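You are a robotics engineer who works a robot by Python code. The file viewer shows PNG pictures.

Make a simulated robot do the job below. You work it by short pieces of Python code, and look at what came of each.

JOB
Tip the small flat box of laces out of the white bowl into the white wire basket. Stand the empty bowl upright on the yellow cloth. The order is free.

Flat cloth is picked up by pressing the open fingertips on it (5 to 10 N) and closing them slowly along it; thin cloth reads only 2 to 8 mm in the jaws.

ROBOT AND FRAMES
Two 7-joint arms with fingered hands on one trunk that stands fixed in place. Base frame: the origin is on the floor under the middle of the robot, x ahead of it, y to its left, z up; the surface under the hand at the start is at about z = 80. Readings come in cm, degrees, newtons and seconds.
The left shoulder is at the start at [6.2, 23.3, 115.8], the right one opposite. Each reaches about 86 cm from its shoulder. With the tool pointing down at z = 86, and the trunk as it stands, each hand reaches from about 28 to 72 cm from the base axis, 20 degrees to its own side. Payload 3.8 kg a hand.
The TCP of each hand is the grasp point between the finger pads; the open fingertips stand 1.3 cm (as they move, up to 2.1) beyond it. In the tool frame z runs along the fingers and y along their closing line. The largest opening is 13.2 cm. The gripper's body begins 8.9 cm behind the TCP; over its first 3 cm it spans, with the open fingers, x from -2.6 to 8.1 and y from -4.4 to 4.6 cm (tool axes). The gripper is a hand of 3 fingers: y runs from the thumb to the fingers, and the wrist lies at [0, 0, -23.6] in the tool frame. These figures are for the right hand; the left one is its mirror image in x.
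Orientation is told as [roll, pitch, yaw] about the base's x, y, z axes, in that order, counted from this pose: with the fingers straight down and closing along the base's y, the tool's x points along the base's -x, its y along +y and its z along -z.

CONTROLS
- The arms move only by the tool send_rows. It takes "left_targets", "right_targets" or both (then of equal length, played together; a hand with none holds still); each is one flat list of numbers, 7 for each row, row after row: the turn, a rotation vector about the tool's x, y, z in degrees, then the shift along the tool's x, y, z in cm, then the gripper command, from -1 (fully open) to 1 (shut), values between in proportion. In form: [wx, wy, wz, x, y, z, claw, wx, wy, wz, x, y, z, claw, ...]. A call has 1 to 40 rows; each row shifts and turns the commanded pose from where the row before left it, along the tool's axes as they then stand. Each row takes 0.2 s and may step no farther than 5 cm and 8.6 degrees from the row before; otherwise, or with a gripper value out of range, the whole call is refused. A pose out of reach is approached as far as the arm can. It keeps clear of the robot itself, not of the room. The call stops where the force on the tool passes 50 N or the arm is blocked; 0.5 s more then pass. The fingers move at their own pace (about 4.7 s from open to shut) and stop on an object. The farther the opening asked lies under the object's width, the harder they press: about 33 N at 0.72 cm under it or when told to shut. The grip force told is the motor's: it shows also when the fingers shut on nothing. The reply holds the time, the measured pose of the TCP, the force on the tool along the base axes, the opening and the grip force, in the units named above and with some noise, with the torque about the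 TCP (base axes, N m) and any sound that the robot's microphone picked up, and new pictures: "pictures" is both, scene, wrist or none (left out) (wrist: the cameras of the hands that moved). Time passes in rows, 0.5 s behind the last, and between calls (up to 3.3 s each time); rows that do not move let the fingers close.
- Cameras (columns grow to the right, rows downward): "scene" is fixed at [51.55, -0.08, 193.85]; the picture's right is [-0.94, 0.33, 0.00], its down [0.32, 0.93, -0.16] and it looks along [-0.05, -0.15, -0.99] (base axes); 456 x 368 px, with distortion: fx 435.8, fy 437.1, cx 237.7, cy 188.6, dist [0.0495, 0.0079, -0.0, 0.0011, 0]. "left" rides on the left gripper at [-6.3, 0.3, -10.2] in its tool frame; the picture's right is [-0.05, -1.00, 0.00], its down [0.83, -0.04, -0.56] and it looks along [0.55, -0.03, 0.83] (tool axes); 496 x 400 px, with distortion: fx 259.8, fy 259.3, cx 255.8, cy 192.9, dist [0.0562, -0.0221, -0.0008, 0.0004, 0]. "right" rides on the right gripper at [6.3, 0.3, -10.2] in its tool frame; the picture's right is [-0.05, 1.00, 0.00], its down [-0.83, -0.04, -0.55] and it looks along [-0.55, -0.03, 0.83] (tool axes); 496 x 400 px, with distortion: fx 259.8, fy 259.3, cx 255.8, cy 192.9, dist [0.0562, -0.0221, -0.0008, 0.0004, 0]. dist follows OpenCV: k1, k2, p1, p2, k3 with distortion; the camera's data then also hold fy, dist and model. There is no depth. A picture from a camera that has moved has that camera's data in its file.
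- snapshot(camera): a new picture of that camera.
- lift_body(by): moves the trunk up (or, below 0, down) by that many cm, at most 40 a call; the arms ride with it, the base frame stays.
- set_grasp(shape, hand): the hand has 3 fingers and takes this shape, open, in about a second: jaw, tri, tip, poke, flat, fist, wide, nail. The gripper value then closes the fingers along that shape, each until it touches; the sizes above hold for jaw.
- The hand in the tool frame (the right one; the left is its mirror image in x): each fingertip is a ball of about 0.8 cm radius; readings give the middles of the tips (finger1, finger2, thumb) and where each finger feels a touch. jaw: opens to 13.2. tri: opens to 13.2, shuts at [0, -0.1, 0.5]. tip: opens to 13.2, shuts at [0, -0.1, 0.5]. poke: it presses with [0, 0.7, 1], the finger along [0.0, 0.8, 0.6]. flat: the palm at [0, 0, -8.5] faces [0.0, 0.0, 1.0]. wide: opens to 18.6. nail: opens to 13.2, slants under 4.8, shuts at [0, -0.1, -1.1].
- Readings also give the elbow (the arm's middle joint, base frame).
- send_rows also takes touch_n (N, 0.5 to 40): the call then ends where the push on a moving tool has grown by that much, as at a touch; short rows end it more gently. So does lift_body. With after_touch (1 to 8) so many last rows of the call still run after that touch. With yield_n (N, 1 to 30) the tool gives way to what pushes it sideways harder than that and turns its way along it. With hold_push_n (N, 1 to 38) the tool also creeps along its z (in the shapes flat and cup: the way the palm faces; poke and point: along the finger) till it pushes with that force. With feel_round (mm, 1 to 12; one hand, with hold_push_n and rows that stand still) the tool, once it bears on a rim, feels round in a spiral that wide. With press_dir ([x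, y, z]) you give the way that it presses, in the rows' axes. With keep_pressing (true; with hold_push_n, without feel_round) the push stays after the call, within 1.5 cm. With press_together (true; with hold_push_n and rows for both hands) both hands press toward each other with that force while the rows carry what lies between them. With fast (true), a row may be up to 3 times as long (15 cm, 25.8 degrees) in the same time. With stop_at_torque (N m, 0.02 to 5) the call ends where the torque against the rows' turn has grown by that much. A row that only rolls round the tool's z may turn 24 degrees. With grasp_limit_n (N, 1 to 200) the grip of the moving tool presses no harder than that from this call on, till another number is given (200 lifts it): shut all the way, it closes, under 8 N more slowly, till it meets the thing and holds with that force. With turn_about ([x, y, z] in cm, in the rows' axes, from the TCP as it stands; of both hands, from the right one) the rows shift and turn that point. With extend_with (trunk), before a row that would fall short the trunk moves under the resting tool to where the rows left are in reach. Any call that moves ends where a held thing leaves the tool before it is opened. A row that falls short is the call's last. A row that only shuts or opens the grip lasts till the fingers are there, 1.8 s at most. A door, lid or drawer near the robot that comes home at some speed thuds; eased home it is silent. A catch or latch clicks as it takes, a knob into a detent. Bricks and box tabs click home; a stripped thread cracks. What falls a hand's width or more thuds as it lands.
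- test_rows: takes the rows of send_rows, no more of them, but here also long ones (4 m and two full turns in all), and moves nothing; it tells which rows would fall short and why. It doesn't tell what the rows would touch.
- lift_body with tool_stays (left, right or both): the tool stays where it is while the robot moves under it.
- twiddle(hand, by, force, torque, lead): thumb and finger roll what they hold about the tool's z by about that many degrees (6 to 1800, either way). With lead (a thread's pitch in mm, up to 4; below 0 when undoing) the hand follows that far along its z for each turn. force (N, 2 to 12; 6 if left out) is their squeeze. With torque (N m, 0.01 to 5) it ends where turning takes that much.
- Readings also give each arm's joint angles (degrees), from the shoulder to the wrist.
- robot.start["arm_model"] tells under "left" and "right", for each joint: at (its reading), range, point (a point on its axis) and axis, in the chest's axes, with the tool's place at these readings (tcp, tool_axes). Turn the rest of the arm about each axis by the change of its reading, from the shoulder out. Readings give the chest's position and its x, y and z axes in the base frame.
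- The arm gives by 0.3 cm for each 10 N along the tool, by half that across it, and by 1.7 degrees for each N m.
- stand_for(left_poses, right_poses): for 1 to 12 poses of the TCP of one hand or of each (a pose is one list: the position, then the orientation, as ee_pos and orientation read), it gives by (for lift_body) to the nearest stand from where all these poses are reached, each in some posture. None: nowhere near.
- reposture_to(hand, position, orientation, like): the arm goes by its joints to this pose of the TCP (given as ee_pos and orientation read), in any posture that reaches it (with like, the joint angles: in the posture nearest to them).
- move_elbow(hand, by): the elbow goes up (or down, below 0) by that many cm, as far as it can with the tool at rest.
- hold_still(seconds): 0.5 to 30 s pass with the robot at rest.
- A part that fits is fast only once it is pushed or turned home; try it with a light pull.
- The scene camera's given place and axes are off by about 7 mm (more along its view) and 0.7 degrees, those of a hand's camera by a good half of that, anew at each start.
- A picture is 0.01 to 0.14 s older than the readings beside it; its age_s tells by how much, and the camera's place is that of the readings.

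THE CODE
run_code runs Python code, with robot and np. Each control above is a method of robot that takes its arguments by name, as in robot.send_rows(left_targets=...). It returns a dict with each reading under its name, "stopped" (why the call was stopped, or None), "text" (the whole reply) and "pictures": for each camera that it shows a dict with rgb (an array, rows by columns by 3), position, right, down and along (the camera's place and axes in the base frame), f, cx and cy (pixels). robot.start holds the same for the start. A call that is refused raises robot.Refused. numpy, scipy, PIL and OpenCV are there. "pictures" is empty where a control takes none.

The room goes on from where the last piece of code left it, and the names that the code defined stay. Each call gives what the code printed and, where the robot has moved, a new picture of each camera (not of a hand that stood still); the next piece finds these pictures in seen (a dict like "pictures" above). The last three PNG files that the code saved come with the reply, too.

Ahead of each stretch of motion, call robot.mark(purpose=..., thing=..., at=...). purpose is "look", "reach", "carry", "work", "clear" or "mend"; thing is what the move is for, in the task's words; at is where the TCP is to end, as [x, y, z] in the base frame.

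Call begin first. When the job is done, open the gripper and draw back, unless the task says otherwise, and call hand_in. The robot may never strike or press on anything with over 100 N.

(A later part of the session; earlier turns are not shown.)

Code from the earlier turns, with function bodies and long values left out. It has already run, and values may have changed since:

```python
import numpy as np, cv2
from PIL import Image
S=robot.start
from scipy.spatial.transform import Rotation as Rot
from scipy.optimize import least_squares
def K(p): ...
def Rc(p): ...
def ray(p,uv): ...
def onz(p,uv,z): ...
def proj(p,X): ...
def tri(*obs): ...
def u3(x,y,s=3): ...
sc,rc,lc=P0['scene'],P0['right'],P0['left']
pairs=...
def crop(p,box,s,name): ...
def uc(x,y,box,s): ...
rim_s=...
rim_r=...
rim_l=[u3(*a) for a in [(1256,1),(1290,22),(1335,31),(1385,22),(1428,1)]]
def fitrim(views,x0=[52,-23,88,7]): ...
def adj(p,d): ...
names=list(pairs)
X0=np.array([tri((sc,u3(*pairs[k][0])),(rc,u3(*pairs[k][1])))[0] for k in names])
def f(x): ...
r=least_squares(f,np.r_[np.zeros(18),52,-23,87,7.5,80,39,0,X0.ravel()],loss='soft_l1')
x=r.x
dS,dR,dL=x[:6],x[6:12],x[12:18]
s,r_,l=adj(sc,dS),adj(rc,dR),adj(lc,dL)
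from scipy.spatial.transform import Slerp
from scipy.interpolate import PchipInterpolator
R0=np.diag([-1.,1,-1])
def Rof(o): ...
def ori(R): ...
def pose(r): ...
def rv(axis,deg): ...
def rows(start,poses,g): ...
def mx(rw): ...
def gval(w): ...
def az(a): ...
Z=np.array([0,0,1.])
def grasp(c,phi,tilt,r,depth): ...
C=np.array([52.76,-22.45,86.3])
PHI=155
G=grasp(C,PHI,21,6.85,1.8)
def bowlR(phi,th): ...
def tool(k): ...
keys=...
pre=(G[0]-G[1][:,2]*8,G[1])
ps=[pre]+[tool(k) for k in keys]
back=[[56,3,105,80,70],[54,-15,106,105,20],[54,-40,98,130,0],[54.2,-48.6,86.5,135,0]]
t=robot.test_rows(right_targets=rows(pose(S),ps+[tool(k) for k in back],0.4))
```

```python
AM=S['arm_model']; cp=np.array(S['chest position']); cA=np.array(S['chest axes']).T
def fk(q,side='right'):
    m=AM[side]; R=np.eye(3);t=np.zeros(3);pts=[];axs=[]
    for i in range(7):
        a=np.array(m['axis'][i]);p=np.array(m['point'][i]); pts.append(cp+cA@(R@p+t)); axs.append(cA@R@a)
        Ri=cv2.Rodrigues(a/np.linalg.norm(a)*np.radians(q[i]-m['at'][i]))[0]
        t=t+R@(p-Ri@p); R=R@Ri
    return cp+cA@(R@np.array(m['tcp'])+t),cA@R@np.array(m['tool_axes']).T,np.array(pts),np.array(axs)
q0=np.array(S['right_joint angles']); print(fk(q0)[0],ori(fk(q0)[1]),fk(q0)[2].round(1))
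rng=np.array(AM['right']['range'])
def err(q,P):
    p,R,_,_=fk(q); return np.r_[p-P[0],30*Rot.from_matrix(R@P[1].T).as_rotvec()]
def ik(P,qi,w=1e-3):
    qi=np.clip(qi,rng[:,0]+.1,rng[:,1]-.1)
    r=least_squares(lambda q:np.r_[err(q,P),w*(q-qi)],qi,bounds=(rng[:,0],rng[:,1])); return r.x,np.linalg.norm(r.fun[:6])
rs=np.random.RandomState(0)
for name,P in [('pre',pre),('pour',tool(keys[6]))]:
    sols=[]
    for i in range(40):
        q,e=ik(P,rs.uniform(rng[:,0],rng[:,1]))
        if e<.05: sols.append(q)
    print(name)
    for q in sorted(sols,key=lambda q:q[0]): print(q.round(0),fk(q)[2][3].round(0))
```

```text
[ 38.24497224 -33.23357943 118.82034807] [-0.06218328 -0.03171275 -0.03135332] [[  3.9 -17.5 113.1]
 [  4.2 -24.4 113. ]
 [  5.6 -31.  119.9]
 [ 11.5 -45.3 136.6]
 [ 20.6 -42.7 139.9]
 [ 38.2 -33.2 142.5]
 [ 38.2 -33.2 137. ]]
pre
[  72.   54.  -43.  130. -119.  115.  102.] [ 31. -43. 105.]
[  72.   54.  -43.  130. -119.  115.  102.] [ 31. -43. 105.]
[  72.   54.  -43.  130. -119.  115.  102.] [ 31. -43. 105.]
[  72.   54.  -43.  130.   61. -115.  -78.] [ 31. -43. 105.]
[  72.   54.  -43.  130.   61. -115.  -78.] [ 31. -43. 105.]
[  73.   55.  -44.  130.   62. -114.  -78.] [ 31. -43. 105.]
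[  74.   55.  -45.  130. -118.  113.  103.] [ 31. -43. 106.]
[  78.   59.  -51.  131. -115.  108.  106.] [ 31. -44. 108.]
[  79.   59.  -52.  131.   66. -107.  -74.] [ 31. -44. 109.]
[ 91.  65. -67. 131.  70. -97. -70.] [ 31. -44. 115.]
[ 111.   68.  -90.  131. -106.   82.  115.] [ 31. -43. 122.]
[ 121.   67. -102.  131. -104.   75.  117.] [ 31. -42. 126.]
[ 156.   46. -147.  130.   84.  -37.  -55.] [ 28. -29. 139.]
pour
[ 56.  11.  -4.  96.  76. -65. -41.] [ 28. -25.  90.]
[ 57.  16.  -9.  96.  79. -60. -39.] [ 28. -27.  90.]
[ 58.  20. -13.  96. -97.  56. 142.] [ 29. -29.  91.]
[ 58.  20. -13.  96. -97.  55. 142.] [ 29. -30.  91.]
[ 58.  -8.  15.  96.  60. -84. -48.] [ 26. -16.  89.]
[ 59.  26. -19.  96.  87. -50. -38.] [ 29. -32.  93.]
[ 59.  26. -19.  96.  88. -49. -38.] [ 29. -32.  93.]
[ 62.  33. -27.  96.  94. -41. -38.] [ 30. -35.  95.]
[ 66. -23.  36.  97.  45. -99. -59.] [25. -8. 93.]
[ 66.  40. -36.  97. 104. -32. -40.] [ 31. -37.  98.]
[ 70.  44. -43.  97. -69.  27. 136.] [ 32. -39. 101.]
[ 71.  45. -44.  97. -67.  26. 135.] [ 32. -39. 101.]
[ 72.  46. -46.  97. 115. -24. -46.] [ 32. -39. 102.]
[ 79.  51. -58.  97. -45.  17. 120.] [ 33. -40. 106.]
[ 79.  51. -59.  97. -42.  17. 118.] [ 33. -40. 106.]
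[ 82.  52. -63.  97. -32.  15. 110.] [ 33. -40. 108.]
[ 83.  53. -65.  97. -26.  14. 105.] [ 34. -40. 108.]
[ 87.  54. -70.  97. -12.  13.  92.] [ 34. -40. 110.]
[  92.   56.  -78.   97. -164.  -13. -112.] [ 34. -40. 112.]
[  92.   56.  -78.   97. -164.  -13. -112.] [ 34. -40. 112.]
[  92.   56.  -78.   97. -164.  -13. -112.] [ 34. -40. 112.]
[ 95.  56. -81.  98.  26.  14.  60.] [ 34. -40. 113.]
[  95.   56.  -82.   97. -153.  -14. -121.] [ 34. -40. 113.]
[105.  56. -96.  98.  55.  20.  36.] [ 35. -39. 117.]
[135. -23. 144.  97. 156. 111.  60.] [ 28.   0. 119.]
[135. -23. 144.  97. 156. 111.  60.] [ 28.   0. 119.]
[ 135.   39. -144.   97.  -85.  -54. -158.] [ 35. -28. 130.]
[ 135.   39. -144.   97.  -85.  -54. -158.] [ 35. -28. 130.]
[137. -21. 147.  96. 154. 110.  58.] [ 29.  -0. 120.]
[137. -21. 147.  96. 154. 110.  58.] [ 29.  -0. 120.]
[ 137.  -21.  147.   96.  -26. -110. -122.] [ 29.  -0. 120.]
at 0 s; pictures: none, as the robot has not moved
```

```python
pre=(G[0]-G[1][:,2]*14,G[1])
qp,e=ik(pre,np.array([111,68,-90,131,-106,82,115.]));print(qp.round(1),e,pre[0])
for t in np.linspace(0,1,11):
    p,R,pts,_=fk(q0+(qp-q0)*t); print(round(t,1),p.round(1),R[:,2].round(2),pts[3].round(0),pts[5].round(0))
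# obstacles
def loop(x0,x1,y0,y1,z,r=2.5):
    o=[]
    cs=[(x1-r,y1-r,0),(x0+r,y1-r,90),(x0+r,y0+r,180),(x1-r,y0+r,270)]
    for cx,cy,a in cs: o+=[np.array([cx,cy,z])+r*az(a+b) for b in range(0,91,15)]
    o.append(o[0]); out=[]
    for a,b in zip(o,o[1:]): out+=list(np.linspace(a,b,int(np.linalg.norm(a-b)/.5)+2))
    return np.array(out)
bask=np.vstack([loop(47-1.3*t,66.3+1.7*t,-9-1.4*t,18.8+1.3*t,80+14.9*t) for t in np.linspace(0,1,16)])
lefth=np.array([[x,y,z] for x in (34,37,39.6) for y in np.linspace(-3.6,13,9) for z in np.linspace(122.8,150,15)]+[[x,y,z] for x in (42,45.5) for y in (2,5,8) for z in (132,135,138)])
from scipy.spatial import cKDTree
Tb,Tl=cKDTree(bask),cKDTree(lefth)
bowlpts=np.array([(3.3+4.32*np.sqrt(t))*az(a)+Z*(6.3*t-6.3) for t in np.linspace(0,1,8) for a in range(0,360,10)])
handpts=np.array([[x,y,z] for x in(-2.8,0,2.8) for y in(-4.6,0,4.6) for z in (-4,-6,-9,-12,-14)]+[[x,y,z] for x in(5,8.5) for y in(-2.5,0,2.5) for z in (-8.5,-11,-14)]+[[5*np.cos(a),5*np.sin(a),z] for a in np.arange(0,6.28,.5) for z in range(-29,-13,2)])
def path(keys,ts,n):
    f=PchipInterpolator(ts,np.array(keys,float)); u=np.linspace(0,1,n+1)[1:]
    s=.5*u+.5*(3*u**2-2*u**3); return f(s*ts[-1])
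def check(ks,q):
    for k in ks:
        p,R=tool(k); B=k[:3]+bowlpts@bowlR(k[3],k[4]).T; H=p+handpts@R.T; q,e=ik((p,R),q); pts=fk(q)[2]
        arm=np.linspace(pts[3],pts[5],12)
        print(k.round(0),'bowl-bask %.1f hand-bask %.1f left %.1f armleft %.1f xmax %.1f low %.1f'%(Tb.query(B)[0].min(),Tb.query(H)[0].min(),Tl.query(H)[0].min(),Tl.query(arm)[0].min()-6,H[:,0].max(),B[:,2].min()),q.round(0),round(e,1))
keys=[[*C,PHI,0],[52.8,-23,92,153,0],[53,-22.5,100,142,6],[54,-16,105,126,18],[55,-6.5,105.5,108,35],[56,2,103.5,90,57],[56.5,6,99.5,79,80],[56.5,7.5,97,75,105]]
ks=path(keys,[0,.8,1.8,2.8,3.8,4.9,6,7.2],36); check(ks[1::2],qp); print(mx(rows(G,[tool(k) for k in ks],1)))
```

```text
[117.6  69.3 -85.8 133.9 -95.9  86.7 115.5] 3.733033227168483e-05 [ 42.00470837 -17.43472515  97.57012597]
0.0 [ 38.2 -33.2 118.8] [ 0. -0. -1.] [ 12. -45. 137.] [ 38. -33. 142.]
0.1 [ 37.7 -37.7 116.9] [ 0.04  0.01 -1.  ] [  9. -48. 134.] [ 37. -38. 141.]
0.2 [ 37.5 -40.4 113.9] [ 0.06  0.04 -1.  ] [  8. -51. 131.] [ 36. -41. 137.]
0.3 [ 37.9 -41.1 110.2] [ 0.07  0.06 -1.  ] [  9. -53. 128.] [ 36. -43. 134.]
0.4 [ 38.9 -39.9 106.6] [ 0.07  0.08 -0.99] [ 11. -54. 124.] [ 37. -42. 130.]
0.5 [ 40.1 -37.  103.4] [ 0.07  0.09 -0.99] [ 13. -54. 122.] [ 39. -39. 127.]
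0.6 [ 41.3 -33.  100.9] [ 0.07  0.07 -0.99] [ 17. -54. 120.] [ 40. -35. 124.]
0.7 [ 42.1 -28.5  99.2] [ 0.1   0.04 -0.99] [ 21. -52. 120.] [ 40. -29. 123.]
0.8 [ 42.5 -24.   98.2] [ 0.14 -0.02 -0.99] [ 25. -50. 120.] [ 39. -24. 122.]
0.9 [ 42.3 -20.2  97.7] [ 0.22 -0.08 -0.97] [ 28. -47. 122.] [ 37. -18. 121.]
1.0 [ 42.  -17.4  97.6] [ 0.32 -0.15 -0.93] [ 30. -43. 125.] [ 34. -14. 120.]
[ 53. -23.  88. 155.   0.] bowl-bask 5.3 hand-bask 6.2 left 12.2 armleft 13.3 xmax 50.3 low 81.6 [ 104.   66.  -94.  125. -114.   77.  113.] 0.0
[ 53. -23.  90. 154.   0.] bowl-bask 5.4 hand-bask 6.5 left 10.5 armleft 11.8 xmax 50.4 low 83.7 [ 106.   67.  -93.  126. -111.   78.  112.] 0.0
[ 53. -23.  93. 153.   0.] bowl-bask 5.2 hand-bask 6.3 left 8.6 armleft 9.9 xmax 50.5 low 86.2 [ 109.   68.  -91.  126. -107.   80.  112.] 0.0
[ 53. -23.  96. 149.   2.] bowl-bask 5.0 hand-bask 5.5 left 6.5 armleft 7.3 xmax 51.0 low 89.4 [113.  68. -89. 123. -99.  83. 112.] 0.0
[ 53. -23.  99. 144.   5.] bowl-bask 5.8 hand-bask 6.8 left 5.4 armleft 5.5 xmax 51.7 low 92.6 [116.  67. -86. 118. -90.  87. 112.] 0.0
[ 53. -21. 102. 137.   9.] bowl-bask 5.9 hand-bask 9.6 left 4.9 armleft 4.8 xmax 52.7 low 95.4 [120.  64. -83. 110. -82.  91. 114.] 0.0
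[ 54. -18. 105. 129.  15.] bowl-bask 4.9 hand-bask 13.3 left 5.2 armleft 4.6 xmax 54.1 low 97.6 [122.  57. -81.  98. -75.  94. 118.] 0.0
[ 54. -13. 105. 121.  23.] bowl-bask 3.9 hand-bask 15.2 left 6.4 armleft 5.5 xmax 56.1 low 98.2 [123.  50. -80.  86. -69.  94. 123.] 0.0
[ 55.  -8. 105. 112.  31.] bowl-bask 3.5 hand-bask 15.9 left 5.2 armleft 5.6 xmax 59.2 low 98.3 [123.  44. -78.  75. -64.  91. 128.] 0.0
[ 55.  -4. 105. 103.  41.] bowl-bask 5.1 hand-bask 17.0 left 6.5 armleft 6.7 xmax 61.0 low 98.0 [121.  40. -75.  69. -61.  86. 134.] 0.0
[ 56.   0. 104.  94.  51.] bowl-bask 6.6 hand-bask 16.4 left 7.7 armleft 7.6 xmax 61.3 low 97.1 [118.  40. -73.  69. -60.  76. 141.] 0.0
[ 56.   3. 103.  88.  60.] bowl-bask 5.9 hand-bask 15.3 left 8.3 armleft 8.9 xmax 60.9 low 95.9 [114.  43. -71.  74. -60.  65. 146.] 0.0
[ 56.   5. 101.  83.  70.] bowl-bask 4.8 hand-bask 13.7 left 9.0 armleft 9.4 xmax 60.4 low 94.1 [108.  46. -70.  81. -62.  52. 151.] 0.0
[ 56.   6. 100.  79.  79.] bowl-bask 4.2 hand-bask 12.0 left 10.2 armleft 10.0 xmax 59.6 low 92.2 [102.  49. -68.  88. -64.  40. 152.] 0.0
[56.  7. 99. 77. 87.] bowl-bask 4.0 hand-bask 10.8 left 11.5 armleft 11.2 xmax 59.3 low 91.1 [ 95.  50. -66.  92. -65.  31. 150.] 0.0
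[56.  7. 98. 76. 94.] bowl-bask 3.8 hand-bask 9.8 left 12.9 armleft 13.0 xmax 58.9 low 90.3 [ 89.  51. -62.  95. -64.  24. 146.] 0.0
[ 56.   7.  97.  75. 100.] bowl-bask 3.8 hand-bask 8.0 left 14.4 armleft 14.9 xmax 58.6 low 89.9 [ 81.  49. -56.  97. -63.  21. 139.] 0.0
[ 56.   7.  97.  75. 105.] bowl-bask 3.8 hand-bask 6.1 left 15.6 armleft 16.7 xmax 58.3 low 89.7 [ 74.  47. -50.  97. -60.  21. 131.] 0.0
(36, np.float64(6.57), np.float64(2.87))
at 0 s; pictures: none, as the robot has not moved
```

```python
pre=(G[0]-G[1][:,2]*12,G[1])
qp,e=ik(pre,np.array([114,68,-90,131,-100,84,115.]))
robot.mark(purpose='reach',thing='white bowl',at=[round(float(v),1) for v in G[0]])
r=robot.reposture_to(hand='right',position=[float(v) for v in pre[0]],orientation=[float(v) for v in ori(pre[1])],like=[float(v) for v in qp])
print(r['text'])
```

```text
t: 4.1
left_ee_pos: [36.83, 4.81, 124.11]
left_orientation: [0.0, 0.1, 0.1]
left_contact_force: [0.0, 0.4, 0.6]
left_wrist_torque: [0.03, 0.01, 0.01]
left_gripper_width: 13.2
left_finger_force: 0.0
left_shape: jaw
left_fingertips: [[-1.2, 7.33, 0.49], [1.24, 7.4, 0.53], [0.06, -7.47, 0.43]]
left_joint angles: [135.6, 48.4, -59.0, 90.3, -55.5, 115.0, -4.9]
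left_elbow: [32.23, 30.69, 133.78]
right_ee_pos: [42.61, -17.64, 95.64]
right_orientation: [-20.8, 0.0, 65.2]
right_contact_force: [0.6, 0.7, -0.3]
right_wrist_torque: [0.01, 0.0, -0.01]
right_gripper_width: 13.18
right_finger_force: 0.0
right_shape: jaw
right_fingertips: [[1.25, 7.38, 0.48], [-1.21, 7.41, 0.5], [0.02, -7.51, 0.39]]
right_joint angles: [112.7, 68.8, -84.8, 133.1, -99.8, 86.6, 114.7]
right_elbow: [30.63, -43.14, 123.35]
trunk travel left (down, up): [-43.4, 4.8]
chest position: [1.81, -0.0, 113.86]
chest axes: [[0.9492, 0.0, -0.3148], [0.0, 1.0, 0.0], [0.3148, 0.0, 0.9492]]
at 4 s; pictures: scene, right
```

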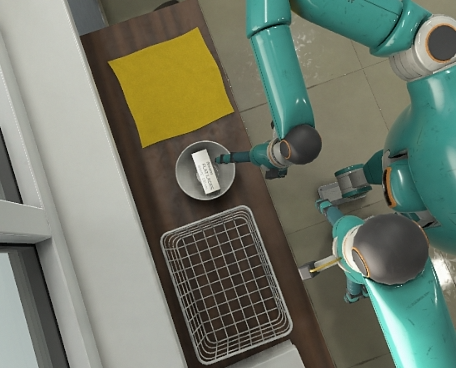

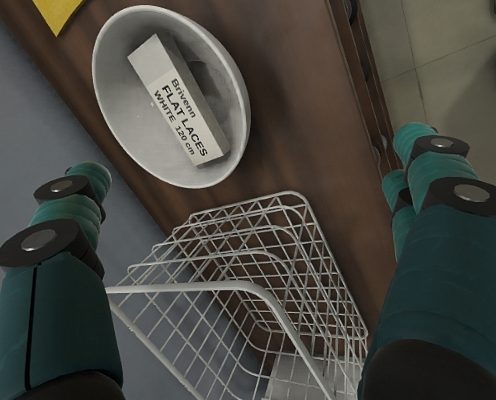

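```python
P1=dict(seen); r1=P1['right']
def overlay(p,sets,name,s=3):
    im=np.array(Image.fromarray(p['rgb']).resize((p['rgb'].shape[1]*s,p['rgb'].shape[0]*s),Image.BICUBIC))
    for X,c in sets:
        X=np.atleast_2d(X); cc=(X-p['position'])@Rc(p); X=X[(cc[:,2]>1)&(np.linalg.norm(cc[:,:2],axis=1)<1.4*cc[:,2])]
        if len(X)==0: continue
        for u in proj(p,X): cv2.circle(im,(int((u[0]+.5)*s),int((u[1]+.5)*s)),2,c,-1)
    Image.fromarray(im).save(name)
rim=np.array([C+7.62*az(a) for a in range(0,360,10)])
overlay(adj(r1,dR),[(rim,(255,0,0)),(loop(45.7,68,-10.4,20.1,94.9),(0,255,0)),(loop(47,66.3,-9,18.8,80.2),(0,255,0)),(x[25:].reshape(-1,3),(0,0,255))],'a.png')
crop(r1,(80,0,270,200),6,'b.png')
```

```text
at 4 s; pictures: a.png, b.png
```

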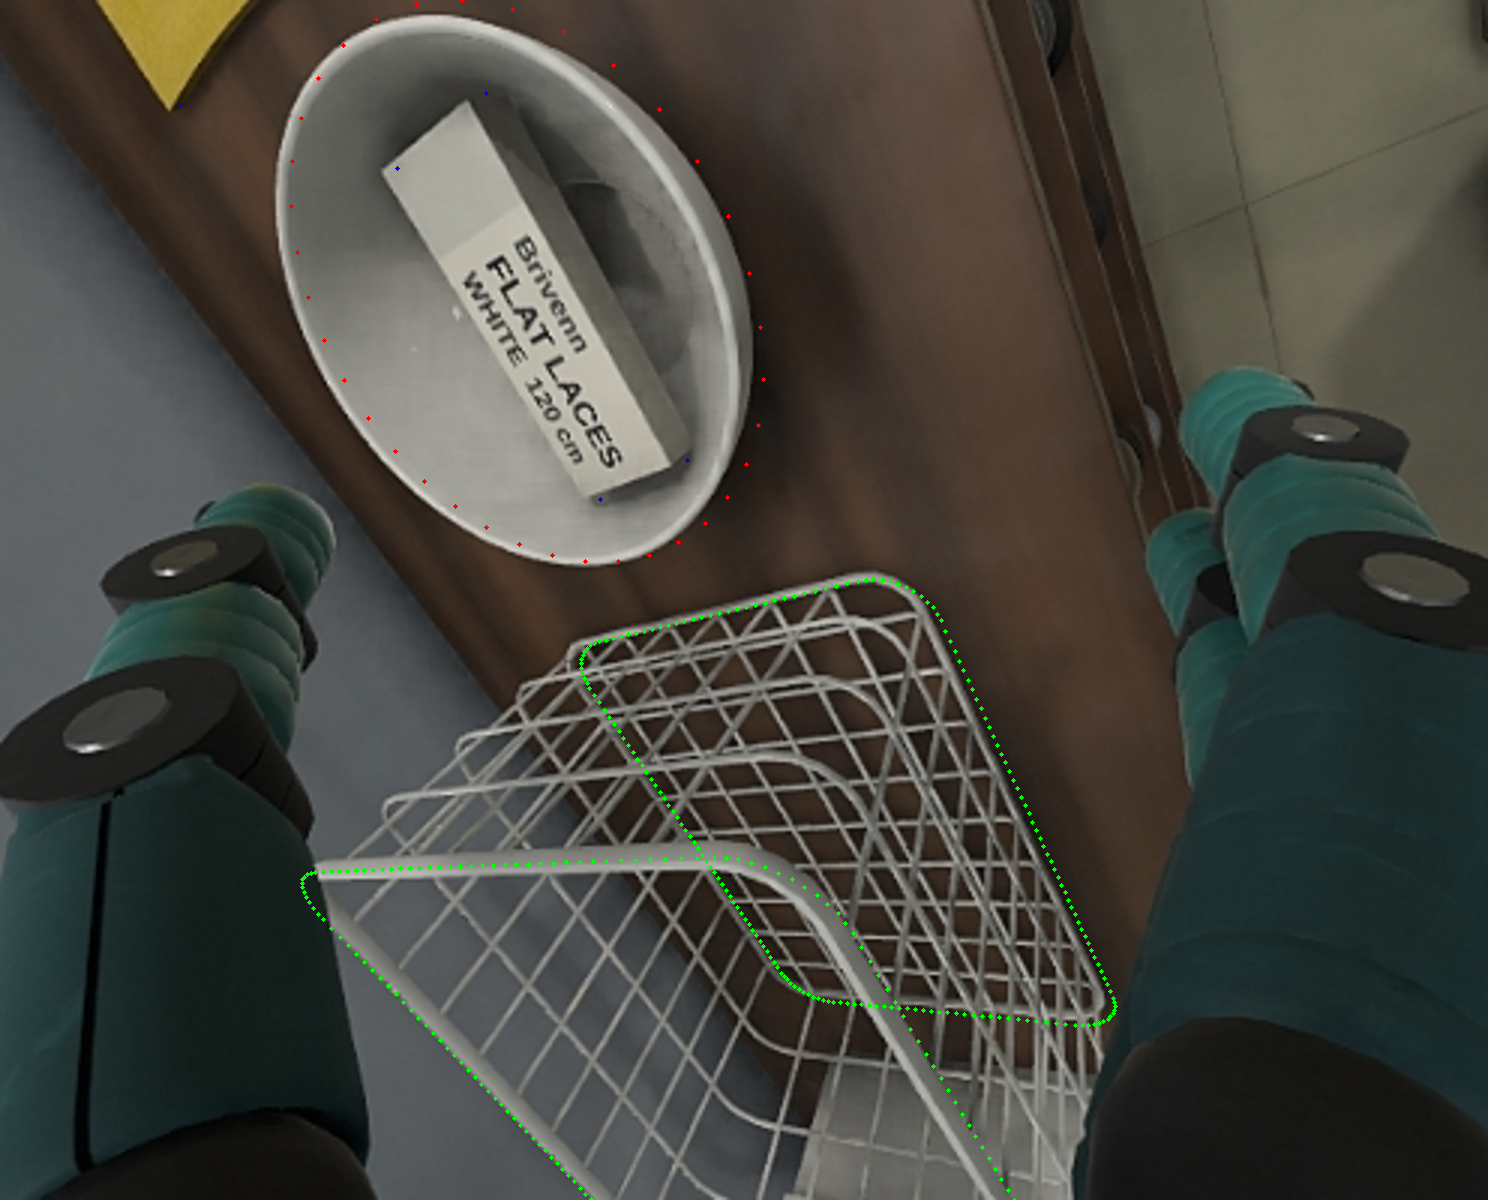

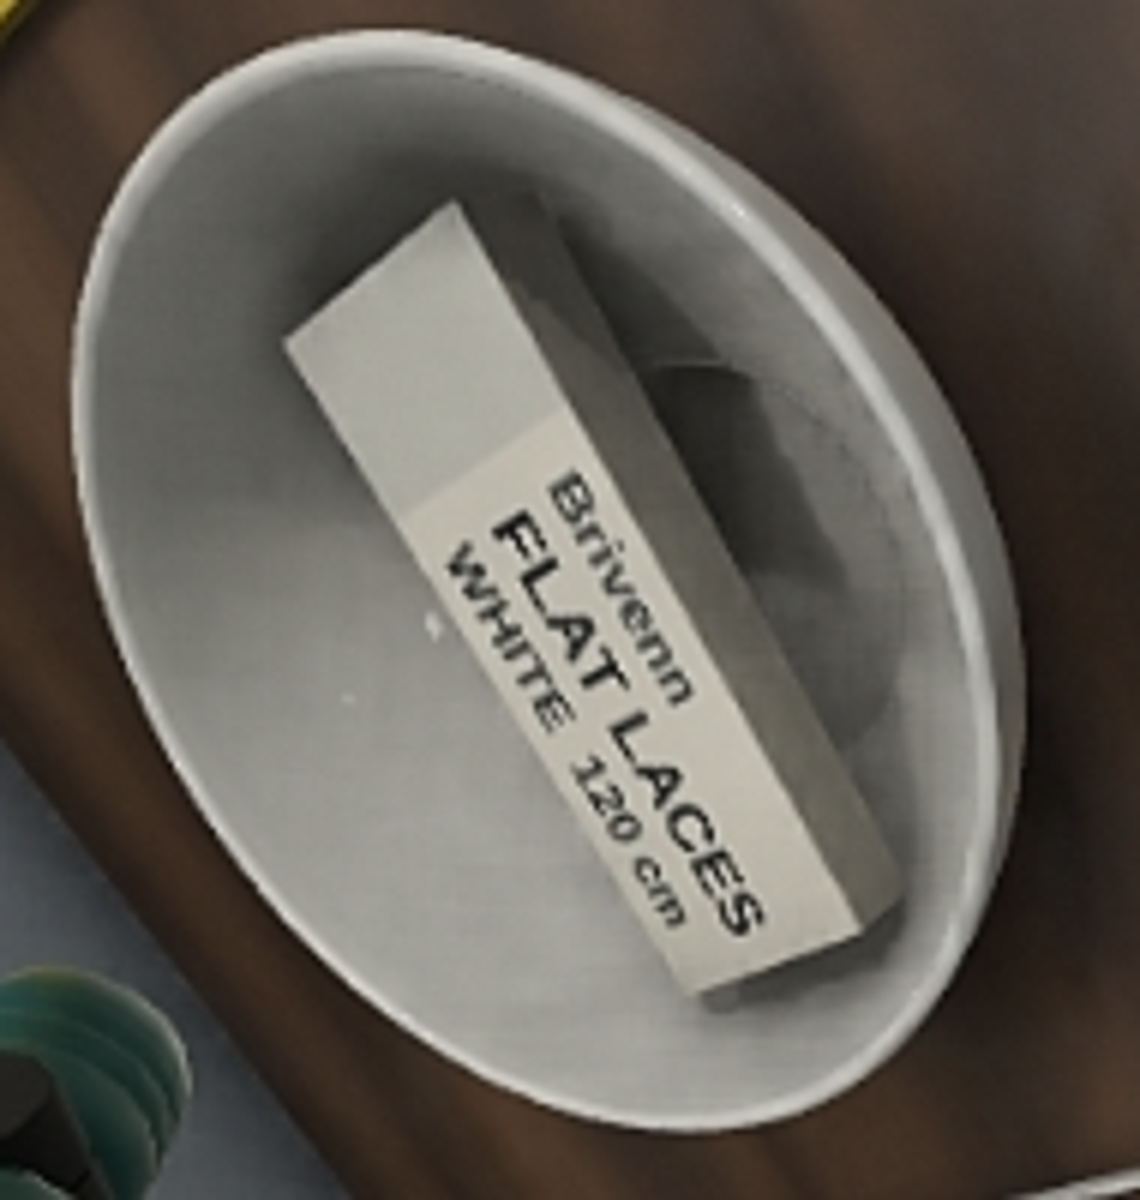

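```python
U=lambda a:uc(*a,(80,0),6)
rim_1=[U(a) for a in [(390,28),(280,52),(190,118),(110,232),(72,400),(92,560),(160,730),(270,900),(400,1025),(550,1108),(690,1134),(820,1105),(920,1015),(500,48),(600,92),(720,178),(830,305),(920,460),(985,630),(1002,770),(982,890)]]
sil=[U(a) for a in [(700,145),(800,222),(880,310),(950,415),(1000,535),(1024,660),(1022,760)]]
v1={'box a':U((283,342)),'box b':U((455,201)),'box c':U((862,932)),'box d':U((692,995)),'cloth far left':u3(169,109)}
def f2(x):
    r=adj(r1,x[6:12]); b=x[18:22]; X=x[25:].reshape(-1,3); out=[f(x)]
    for k,Xi in zip(names,X):
        if k in v1: out.append((proj(r,Xi)[0]-v1[k])/.7)
    out.append([(np.linalg.norm(onz(r,uv,b[2])[:2]-b[:2])-b[3])/.1 for uv in rim_1])
    return np.concatenate(out)
rr=least_squares(f2,x,loss='soft_l1'); x=rr.x; print(x[:18].reshape(3,6).round(2),x[18:25].round(2),np.std(rr.fun))
for k,Xi in zip(names,x[25:].reshape(-1,3)): print(k,Xi.round(2))
dS,dR,dL=x[:6],x[6:12],x[12:18]
print(fitrim([(rc,rim_r),(r1,rim_1)]),fitrim([(adj(rc,dR),rim_r),(adj(r1,dR),rim_1)]))
ra=adj(r1,dR); b=x[18:22]
for z in np.arange(87,81,-.5):
    print(z,np.round([np.linalg.norm(onz(ra,uv,z)[:2]-b[:2]) for uv in sil],2))
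bc=x[25:].reshape(-1,3)[names.index('box c')]
for z in (82.5,83,83.5,84): print(z,onz(ra,U((903,893)),z).round(2),bc.round(2))
```

```text
[[-0.77 -0.28  0.44  0.07  0.2  -0.32]
 [ 0.16 -0.07 -0.09  0.45  0.31 -0.02]
 [ 0.11 -0.02 -0.07 -0.06 -0.16 -0.09]] [ 53.06 -22.06  86.55   7.59  80.16  39.14  -0.  ] 0.5874341580426539
cloth near right [ 42.06 -61.92  80.35]
cloth near left [ 40.61 -35.84  80.36]
cloth far left [ 66.95 -34.77  80.32]
cloth far right [ 68.43 -60.74  80.33]
box a [ 55.08 -27.58  84.84]
box b [ 51.16 -27.61  84.72]
box c [ 51.15 -16.53  84.71]
box d [ 55.03 -16.46  84.82]
top far right [ 73.63 -70.27  80.2 ]
(array([ 52.78, -22.48,  87.01,   7.43]), np.float64(0.19)) (array([ 53.11, -22.06,  86.48,   7.62]), np.float64(0.076))
87.0 [7.9  8.09 8.22 8.33 8.34 8.25 8.08]
86.5 [7.72 7.87 7.99 8.09 8.1  8.02 7.87]
86.0 [7.54 7.66 7.75 7.84 7.86 7.8  7.67]
85.5 [7.38 7.46 7.52 7.6  7.62 7.57 7.48]
85.0 [7.22 7.25 7.29 7.36 7.38 7.35 7.29]
84.5 [7.07 7.06 7.07 7.12 7.14 7.13 7.1 ]
84.0 [6.93 6.86 6.84 6.88 6.9  6.92 6.93]
83.5 [6.81 6.68 6.62 6.63 6.66 6.71 6.76]
83.0 [6.69 6.5  6.4  6.39 6.42 6.5  6.6 ]
82.5 [6.59 6.33 6.18 6.15 6.18 6.29 6.45]
82.0 [6.5  6.16 5.97 5.91 5.95 6.09 6.31]
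81.5 [6.43 6.01 5.76 5.67 5.71 5.9  6.17]
82.5 [ 51.61 -16.38  82.5 ] [ 51.15 -16.53  84.71]
83 [ 51.27 -16.48  83.  ] [ 51.15 -16.53  84.71]
83.5 [ 50.92 -16.59  83.5 ] [ 51.15 -16.53  84.71]
84 [ 50.57 -16.7   84.  ] [ 51.15 -16.53  84.71]
at 4 s; pictures: none, as the robot has not moved
```

```python
C=np.array([53.06,-22.1,86.55]); G=grasp(C,PHI,18,6.9,1.9); print(G[0],ori(G[1]))
def line(a,b,n):
    u=np.linspace(0,1,n+1)[1:]; s=.4*u+.6*(3*u**2-2*u**3); sl=Slerp([0,1],Rot.from_matrix([a[1],b[1]]))
    return [(a[0]+(b[0]-a[0])*t,sl(min(t,1)).as_matrix()) for t in s]
def show(r): print('\n'.join(l for l in r['text'].split('\n') if not l.startswith(('left','chest axes','trunk'))))
cur=pose(r); mid=(G[0]-G[1][:,2]*4,G[1])
r=robot.send_rows(right_targets=rows(cur,line(cur,mid,14),gval(3.6)),pictures='both'); show(r)
r2=r['pictures']['right']; p,R=pose(r); tips=p+np.array(r['right_fingertips'])@R.T
rim=np.array([C+7.6*az(a) for a in range(0,360,10)])
def ball(cam,c,rad=.8):
    d=c-cam['position']; d/=np.linalg.norm(d); a=np.cross(d,Z); a/=np.linalg.norm(a); b=np.cross(d,a)
    return np.array([c+rad*(a*np.cos(t)+b*np.sin(t)) for t in np.arange(0,6.28,.3)])
ca=adj(r2,dR)
overlay(ca,[(rim,(255,0,0))]+[(ball(ca,t),(255,255,0)) for t in tips],'a.png')
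```

```text
[ 46.80647627 -19.18393399  84.65      ] [-18.   0.  65.]
t: 7.3
right_ee_pos: [45.85, -18.78, 88.51]
right_orientation: [-18.1, -0.1, 64.5]
right_contact_force: [-1.2, -0.9, -0.2]
right_wrist_torque: [0.01, -0.01, 0.02]
right_gripper_width: 3.49
right_finger_force: 0.0
right_shape: jaw
right_fingertips: [[1.18, 2.52, 0.52], [-1.16, 2.47, 0.52], [0.02, -2.73, 0.44]]
right_joint angles: [104.6, 66.7, -89.5, 125.2, -108.0, 79.1, 110.4]
right_elbow: [31.74, -43.34, 119.58]
right joints allow a turn about the tool's z of: [60.0, -290.0]
chest position: [1.85, -0.01, 113.82]
at 7 s; pictures: scene, right, a.png
```

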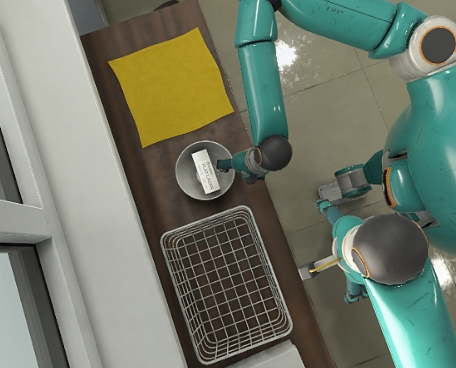

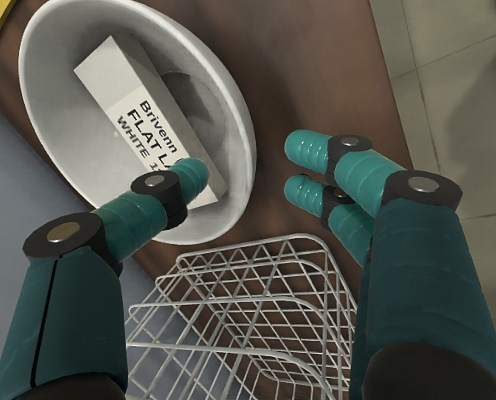

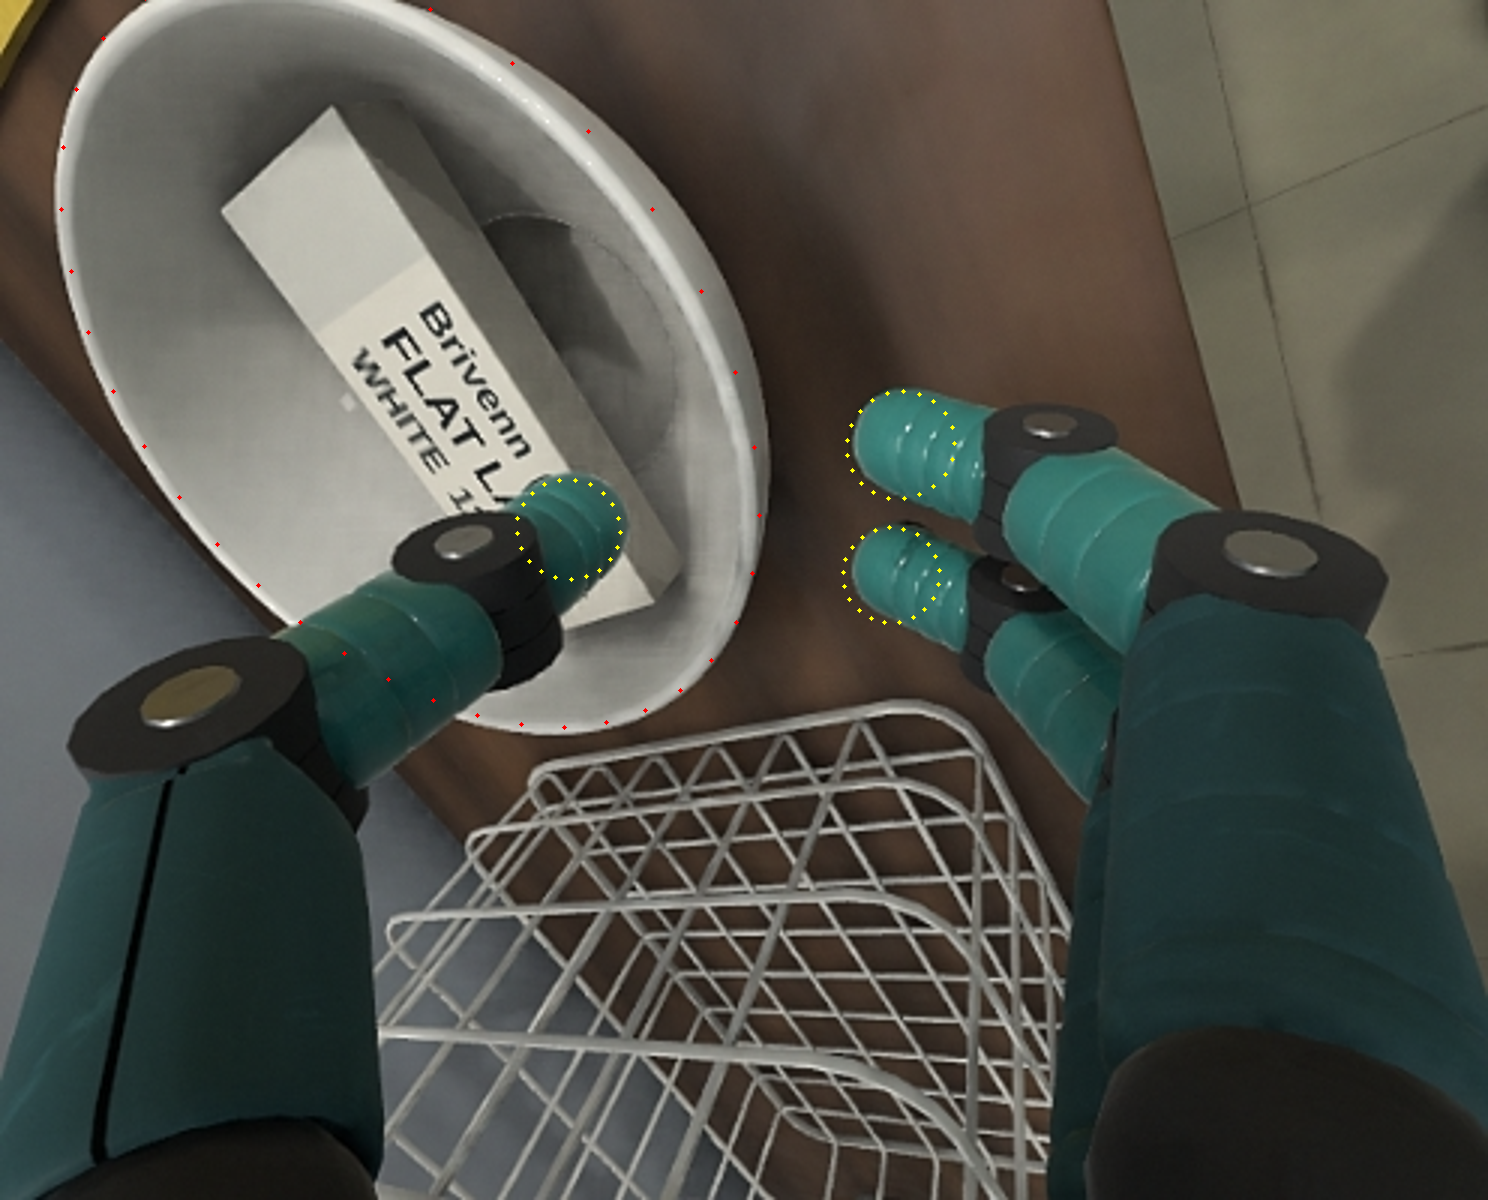

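```python
G=grasp(C,PHI,21,6.9,1.9)
cur=pose(r)
ps=line(cur,G,6)
r=robot.send_rows(right_targets=rows(cur,ps+[G,G],[gval(2.6)]*6+[1,1]),pictures='both'); show(r)
r3=r['pictures']['right']; overlay(adj(r3,dR),[(rim,(255,0,0))],'a.png')
```

```text
t: 10.6
right_ee_pos: [46.78, -19.04, 84.7]
right_orientation: [-21.1, 0.0, 65.2]
right_contact_force: [0.7, -0.4, 0.6]
right_mean force: [1.14, -0.51, 0.05]
right_wrist_torque: [-0.06, -0.07, 0.01]
right_gripper_width: 0.51
right_finger_force: 33.3
right_shape: jaw
right_fingertips: [[1.21, 0.75, 0.43], [-1.17, 0.79, 0.42], [0.06, -0.61, 0.09]]
right_touch: [[1.19, 0.57, 0.03], [-1.09, 0.77, 0.03], [-0.03, -0.01, 0.15]]
right_joint angles: [100.1, 63.9, -91.9, 123.6, -116.8, 77.8, 112.6]
right_elbow: [32.43, -42.76, 117.02]
right joints allow a turn about the tool's z of: [60.0, -300.0]
chest position: [1.93, -0.01, 113.73]
at 11 s; pictures: scene, right, a.png
```

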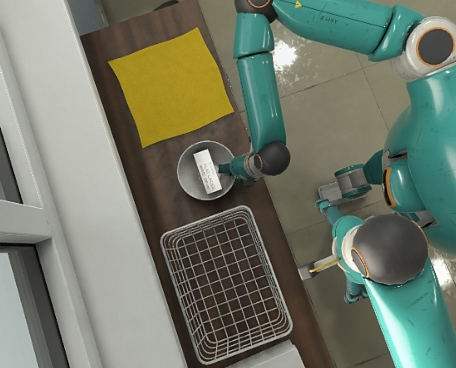

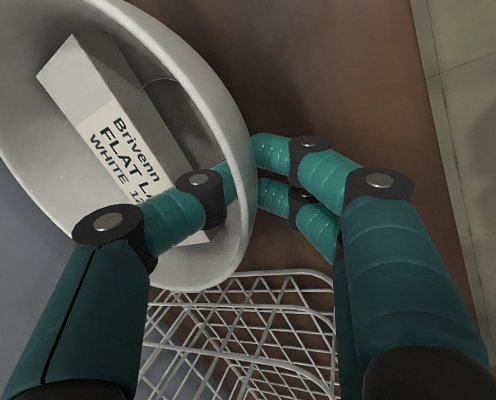

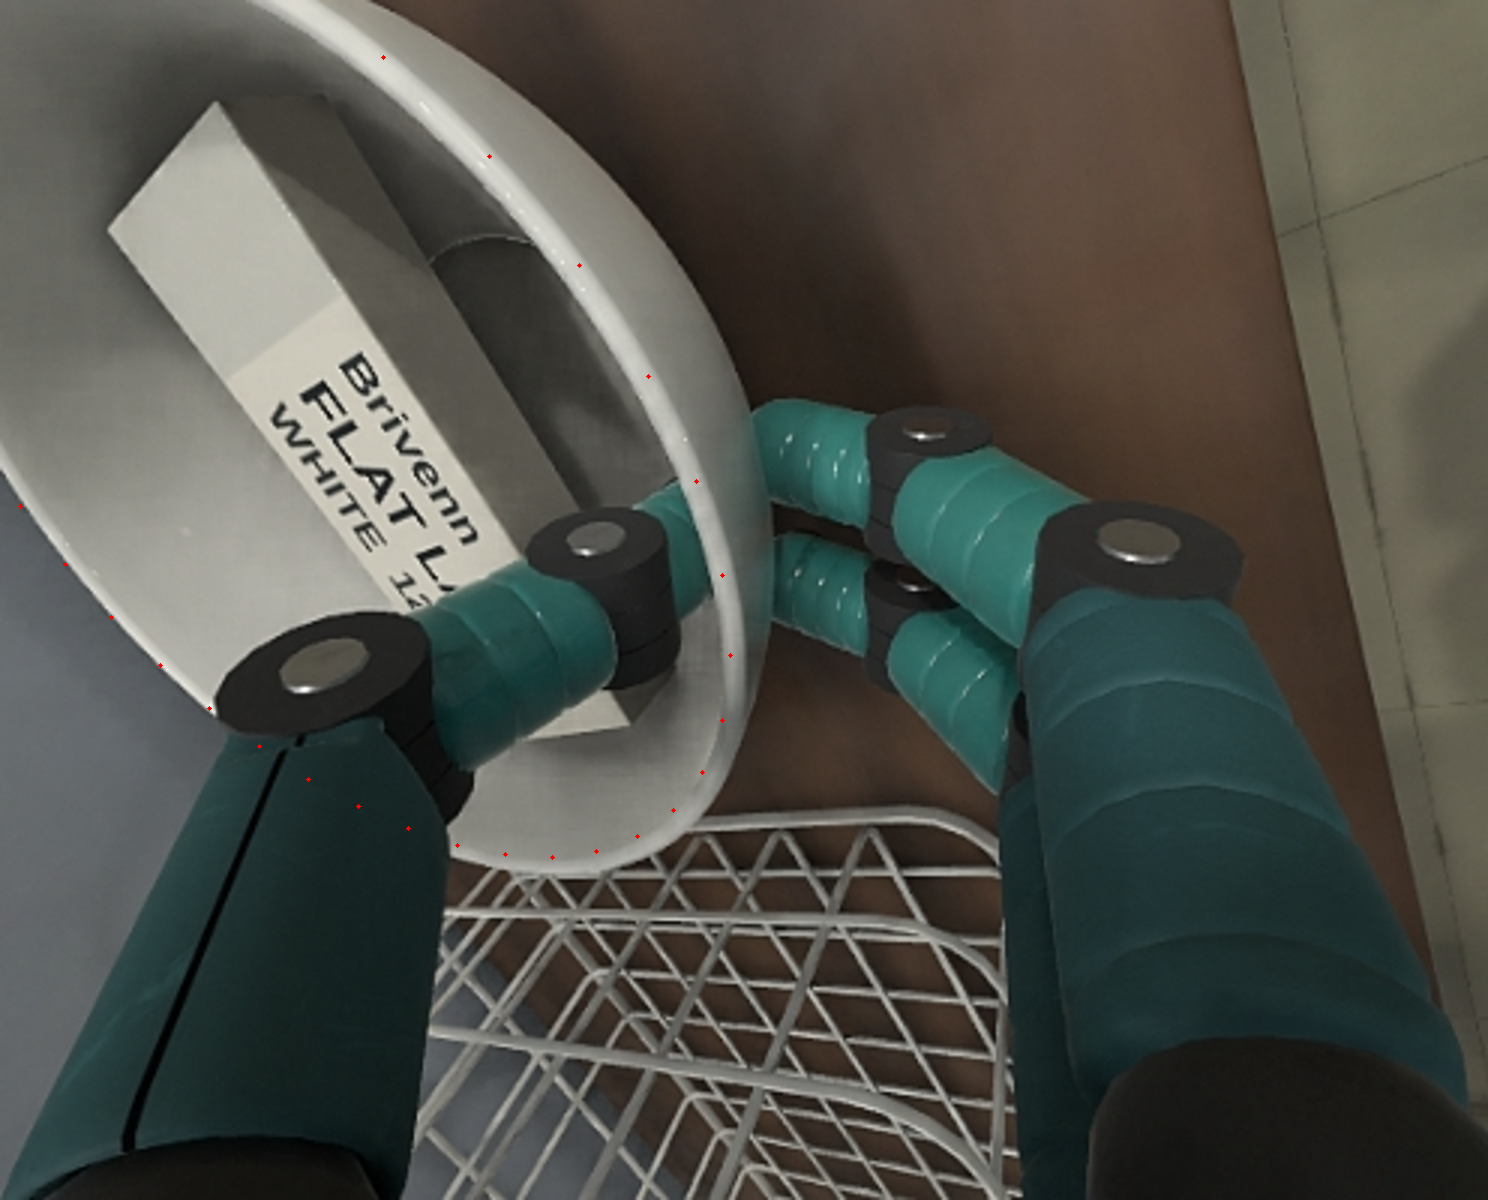

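```python
G=pose(r); rg=r
keys=[[*C,PHI,0],[53,-22.8,92,153,0],[53.2,-22.5,100,142,6],[54,-16,105.5,126,18],[55,-6.5,106,108,35],[56,2,103.5,90,57],[56.5,6,99.5,79,80],[56.5,7.5,97,75,105]]
ks=path(keys,[0,.8,1.8,2.8,3.8,4.9,6,7.2],36)
t=robot.test_rows(right_targets=rows(G,[tool(k) for k in ks],1)); print(t['text'])
robot.mark(purpose='carry',thing='white bowl with the box of laces',at=[round(float(v),1) for v in tool(keys[5])[0]])
r=robot.send_rows(right_targets=rows(G,[tool(k) for k in ks[:7]],1),pictures='both'); show(r)
def relbowl(P):
    B=P[1]@G[1].T; return P[0]+B@(C-G[0]),B
c,B=relbowl(pose(r)); r4=r['pictures']['right']
overlay(adj(r4,dR),[(c+(rim-C)@B.T,(255,0,0))],'a.png')
```

```text
every row is in reach
right fingertips at the last pose, as now bent (base frame): [[55.5, 8.1, 104.9], [57.8, 7.4, 104.9], [56.5, 7.3, 103.5]]
t: 12.5
right_ee_pos: [46.89, -19.5, 92.26]
right_orientation: [-20.7, 0.1, 61.5]
right_contact_force: [0.2, 0.3, -2.9]
right_wrist_torque: [0.06, 0.16, 0.01]
right_gripper_width: 0.39
right_finger_force: 33.1
right_shape: jaw
right_fingertips: [[1.17, 0.69, 0.36], [-1.17, 0.79, 0.42], [0.0, -0.72, 0.31]]
right_touch: [[1.12, 0.32, 0.56], [-1.02, 0.36, 0.56], [-0.02, -0.18, 0.09]]
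right_joint angles: [108.7, 68.1, -87.2, 124.9, -104.4, 83.5, 111.0]
right_elbow: [31.24, -43.73, 121.32]
right joints allow a turn about the tool's z of: [60.0, -280.0]
chest position: [2.03, -0.13, 113.62]
at 12 s; pictures: scene, right, a.png
```

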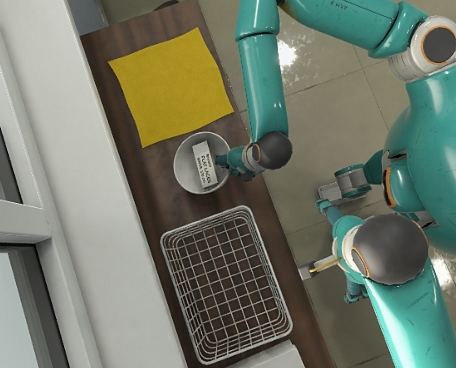

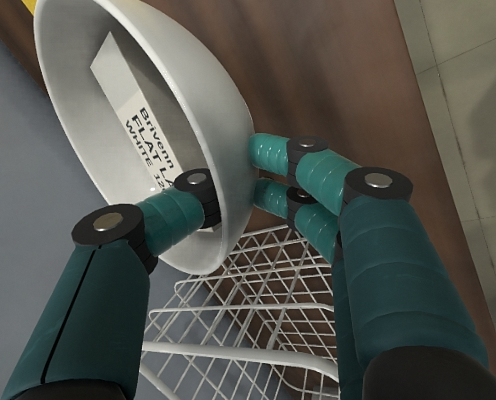

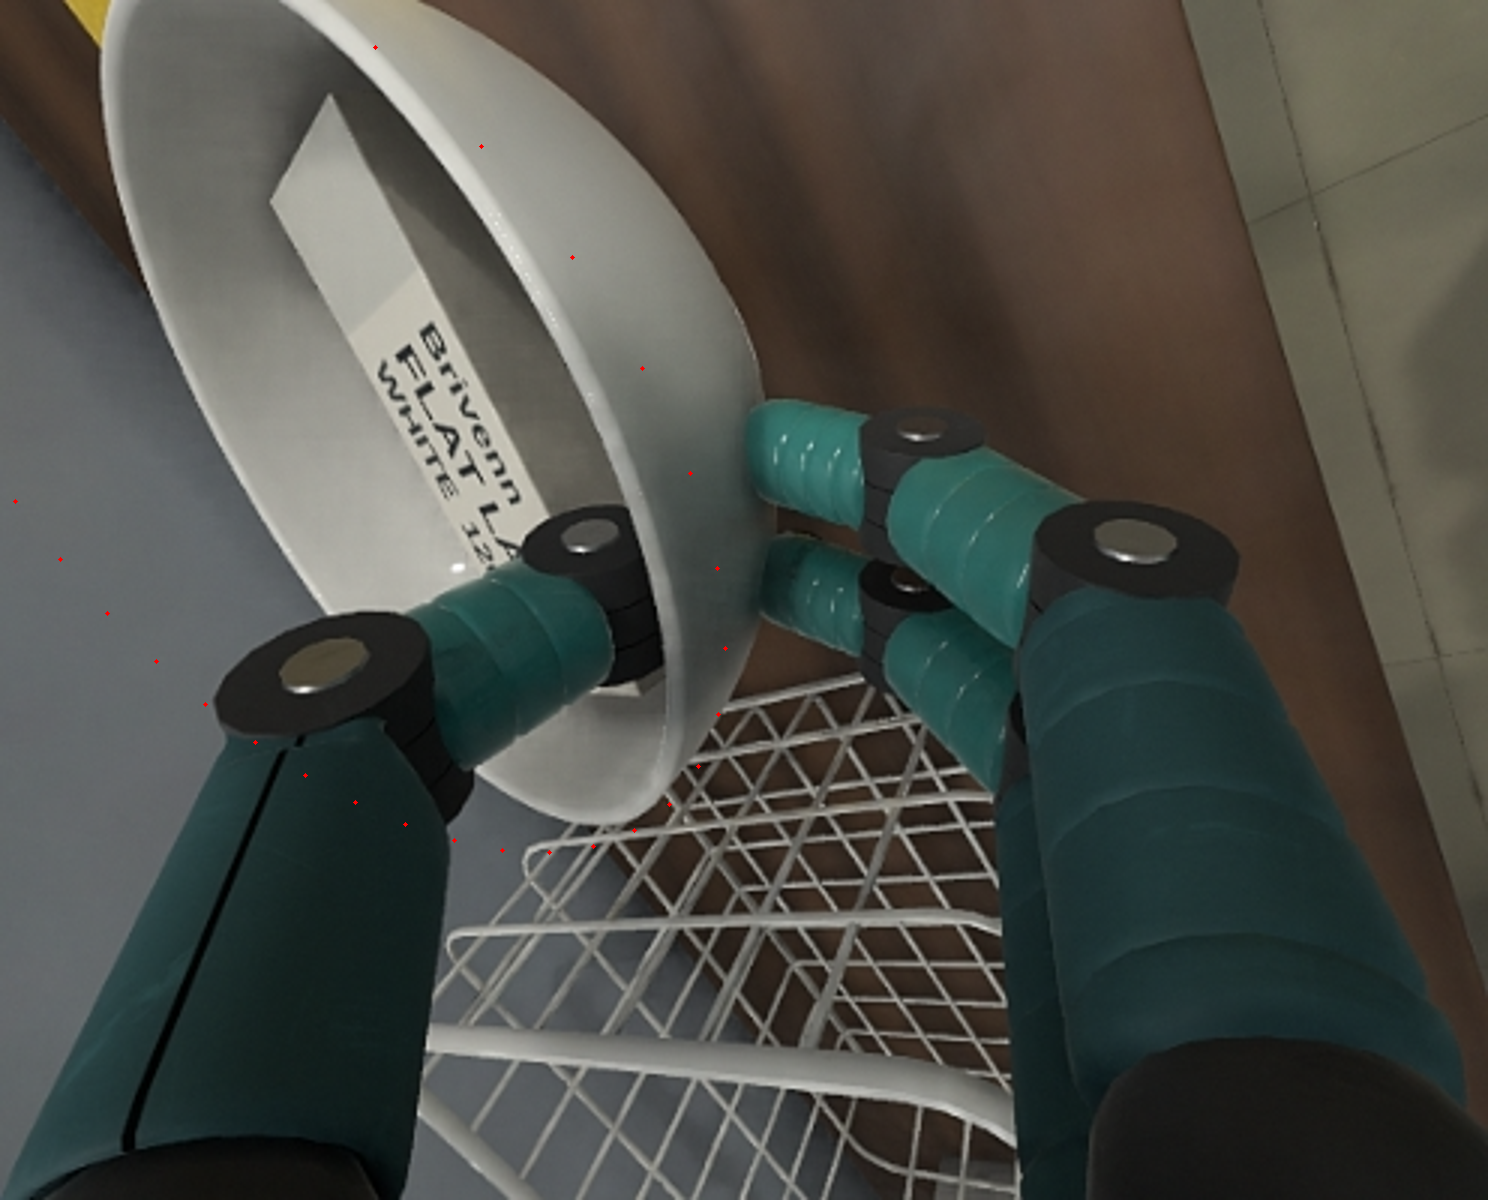

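```python
sn=robot.snapshot(camera='right'); show(sn); r5=sn['pictures']['right']
d=np.abs(r5['rgb'].astype(int)-r4['rgb']).max(2); Image.fromarray(np.clip(d*4,0,255).astype('uint8')).resize((992,800)).save('d.png')
def fitplane(cam,pts,c0,n0):
    def g(x):
        n=Rot.from_rotvec([x[3],x[4],x[5]]).apply(n0); o=[]
        for uv in pts:
            a,d=ray(cam,uv); X=a+d*((x[:3]-a)@n)/(d@n); o.append(np.linalg.norm(X-x[:3])-7.45)
        return np.r_[o,x[3:]@n0]
    s=least_squares(g,np.r_[c0,0,0,0]); return s.x[:3],Rot.from_rotvec(s.x[3:]).apply(n0),np.std(s.fun)
pts=[u3(*a) for a in [(122,5),(108,75),(122,190),(172,340),(250,495),(325,605),(510,780),(595,815),(650,785),(675,700),(660,570),(610,430),(535,280),(450,150),(370,58),(310,8)]]
cb,nb,e=fitplane(adj(r4,dR),pts,c-Z*2,rv(np.cross(Z,-az(152)),20)@Z); print(cb,nb,e,np.degrees(np.arccos(nb[2])),np.degrees(np.arctan2(nb[1],nb[0])))
p,R=pose(r); print('tool frame',R.T@(cb-p),R.T@nb,'tcp depth',(cb-p)@nb)
```

```text
taken
[ 53.26235557 -22.9294731   92.15222169] [ 0.26040922 -0.12871072  0.95688066] 0.05348599807251033 16.88677551858976 -26.30149741983317
tool frame [-0.02693371 -6.73129615  2.65871098] [-0.00947327 -0.60976862 -0.79252286] tcp depth 1.9976991112781
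at 12 s; pictures: d.png
```

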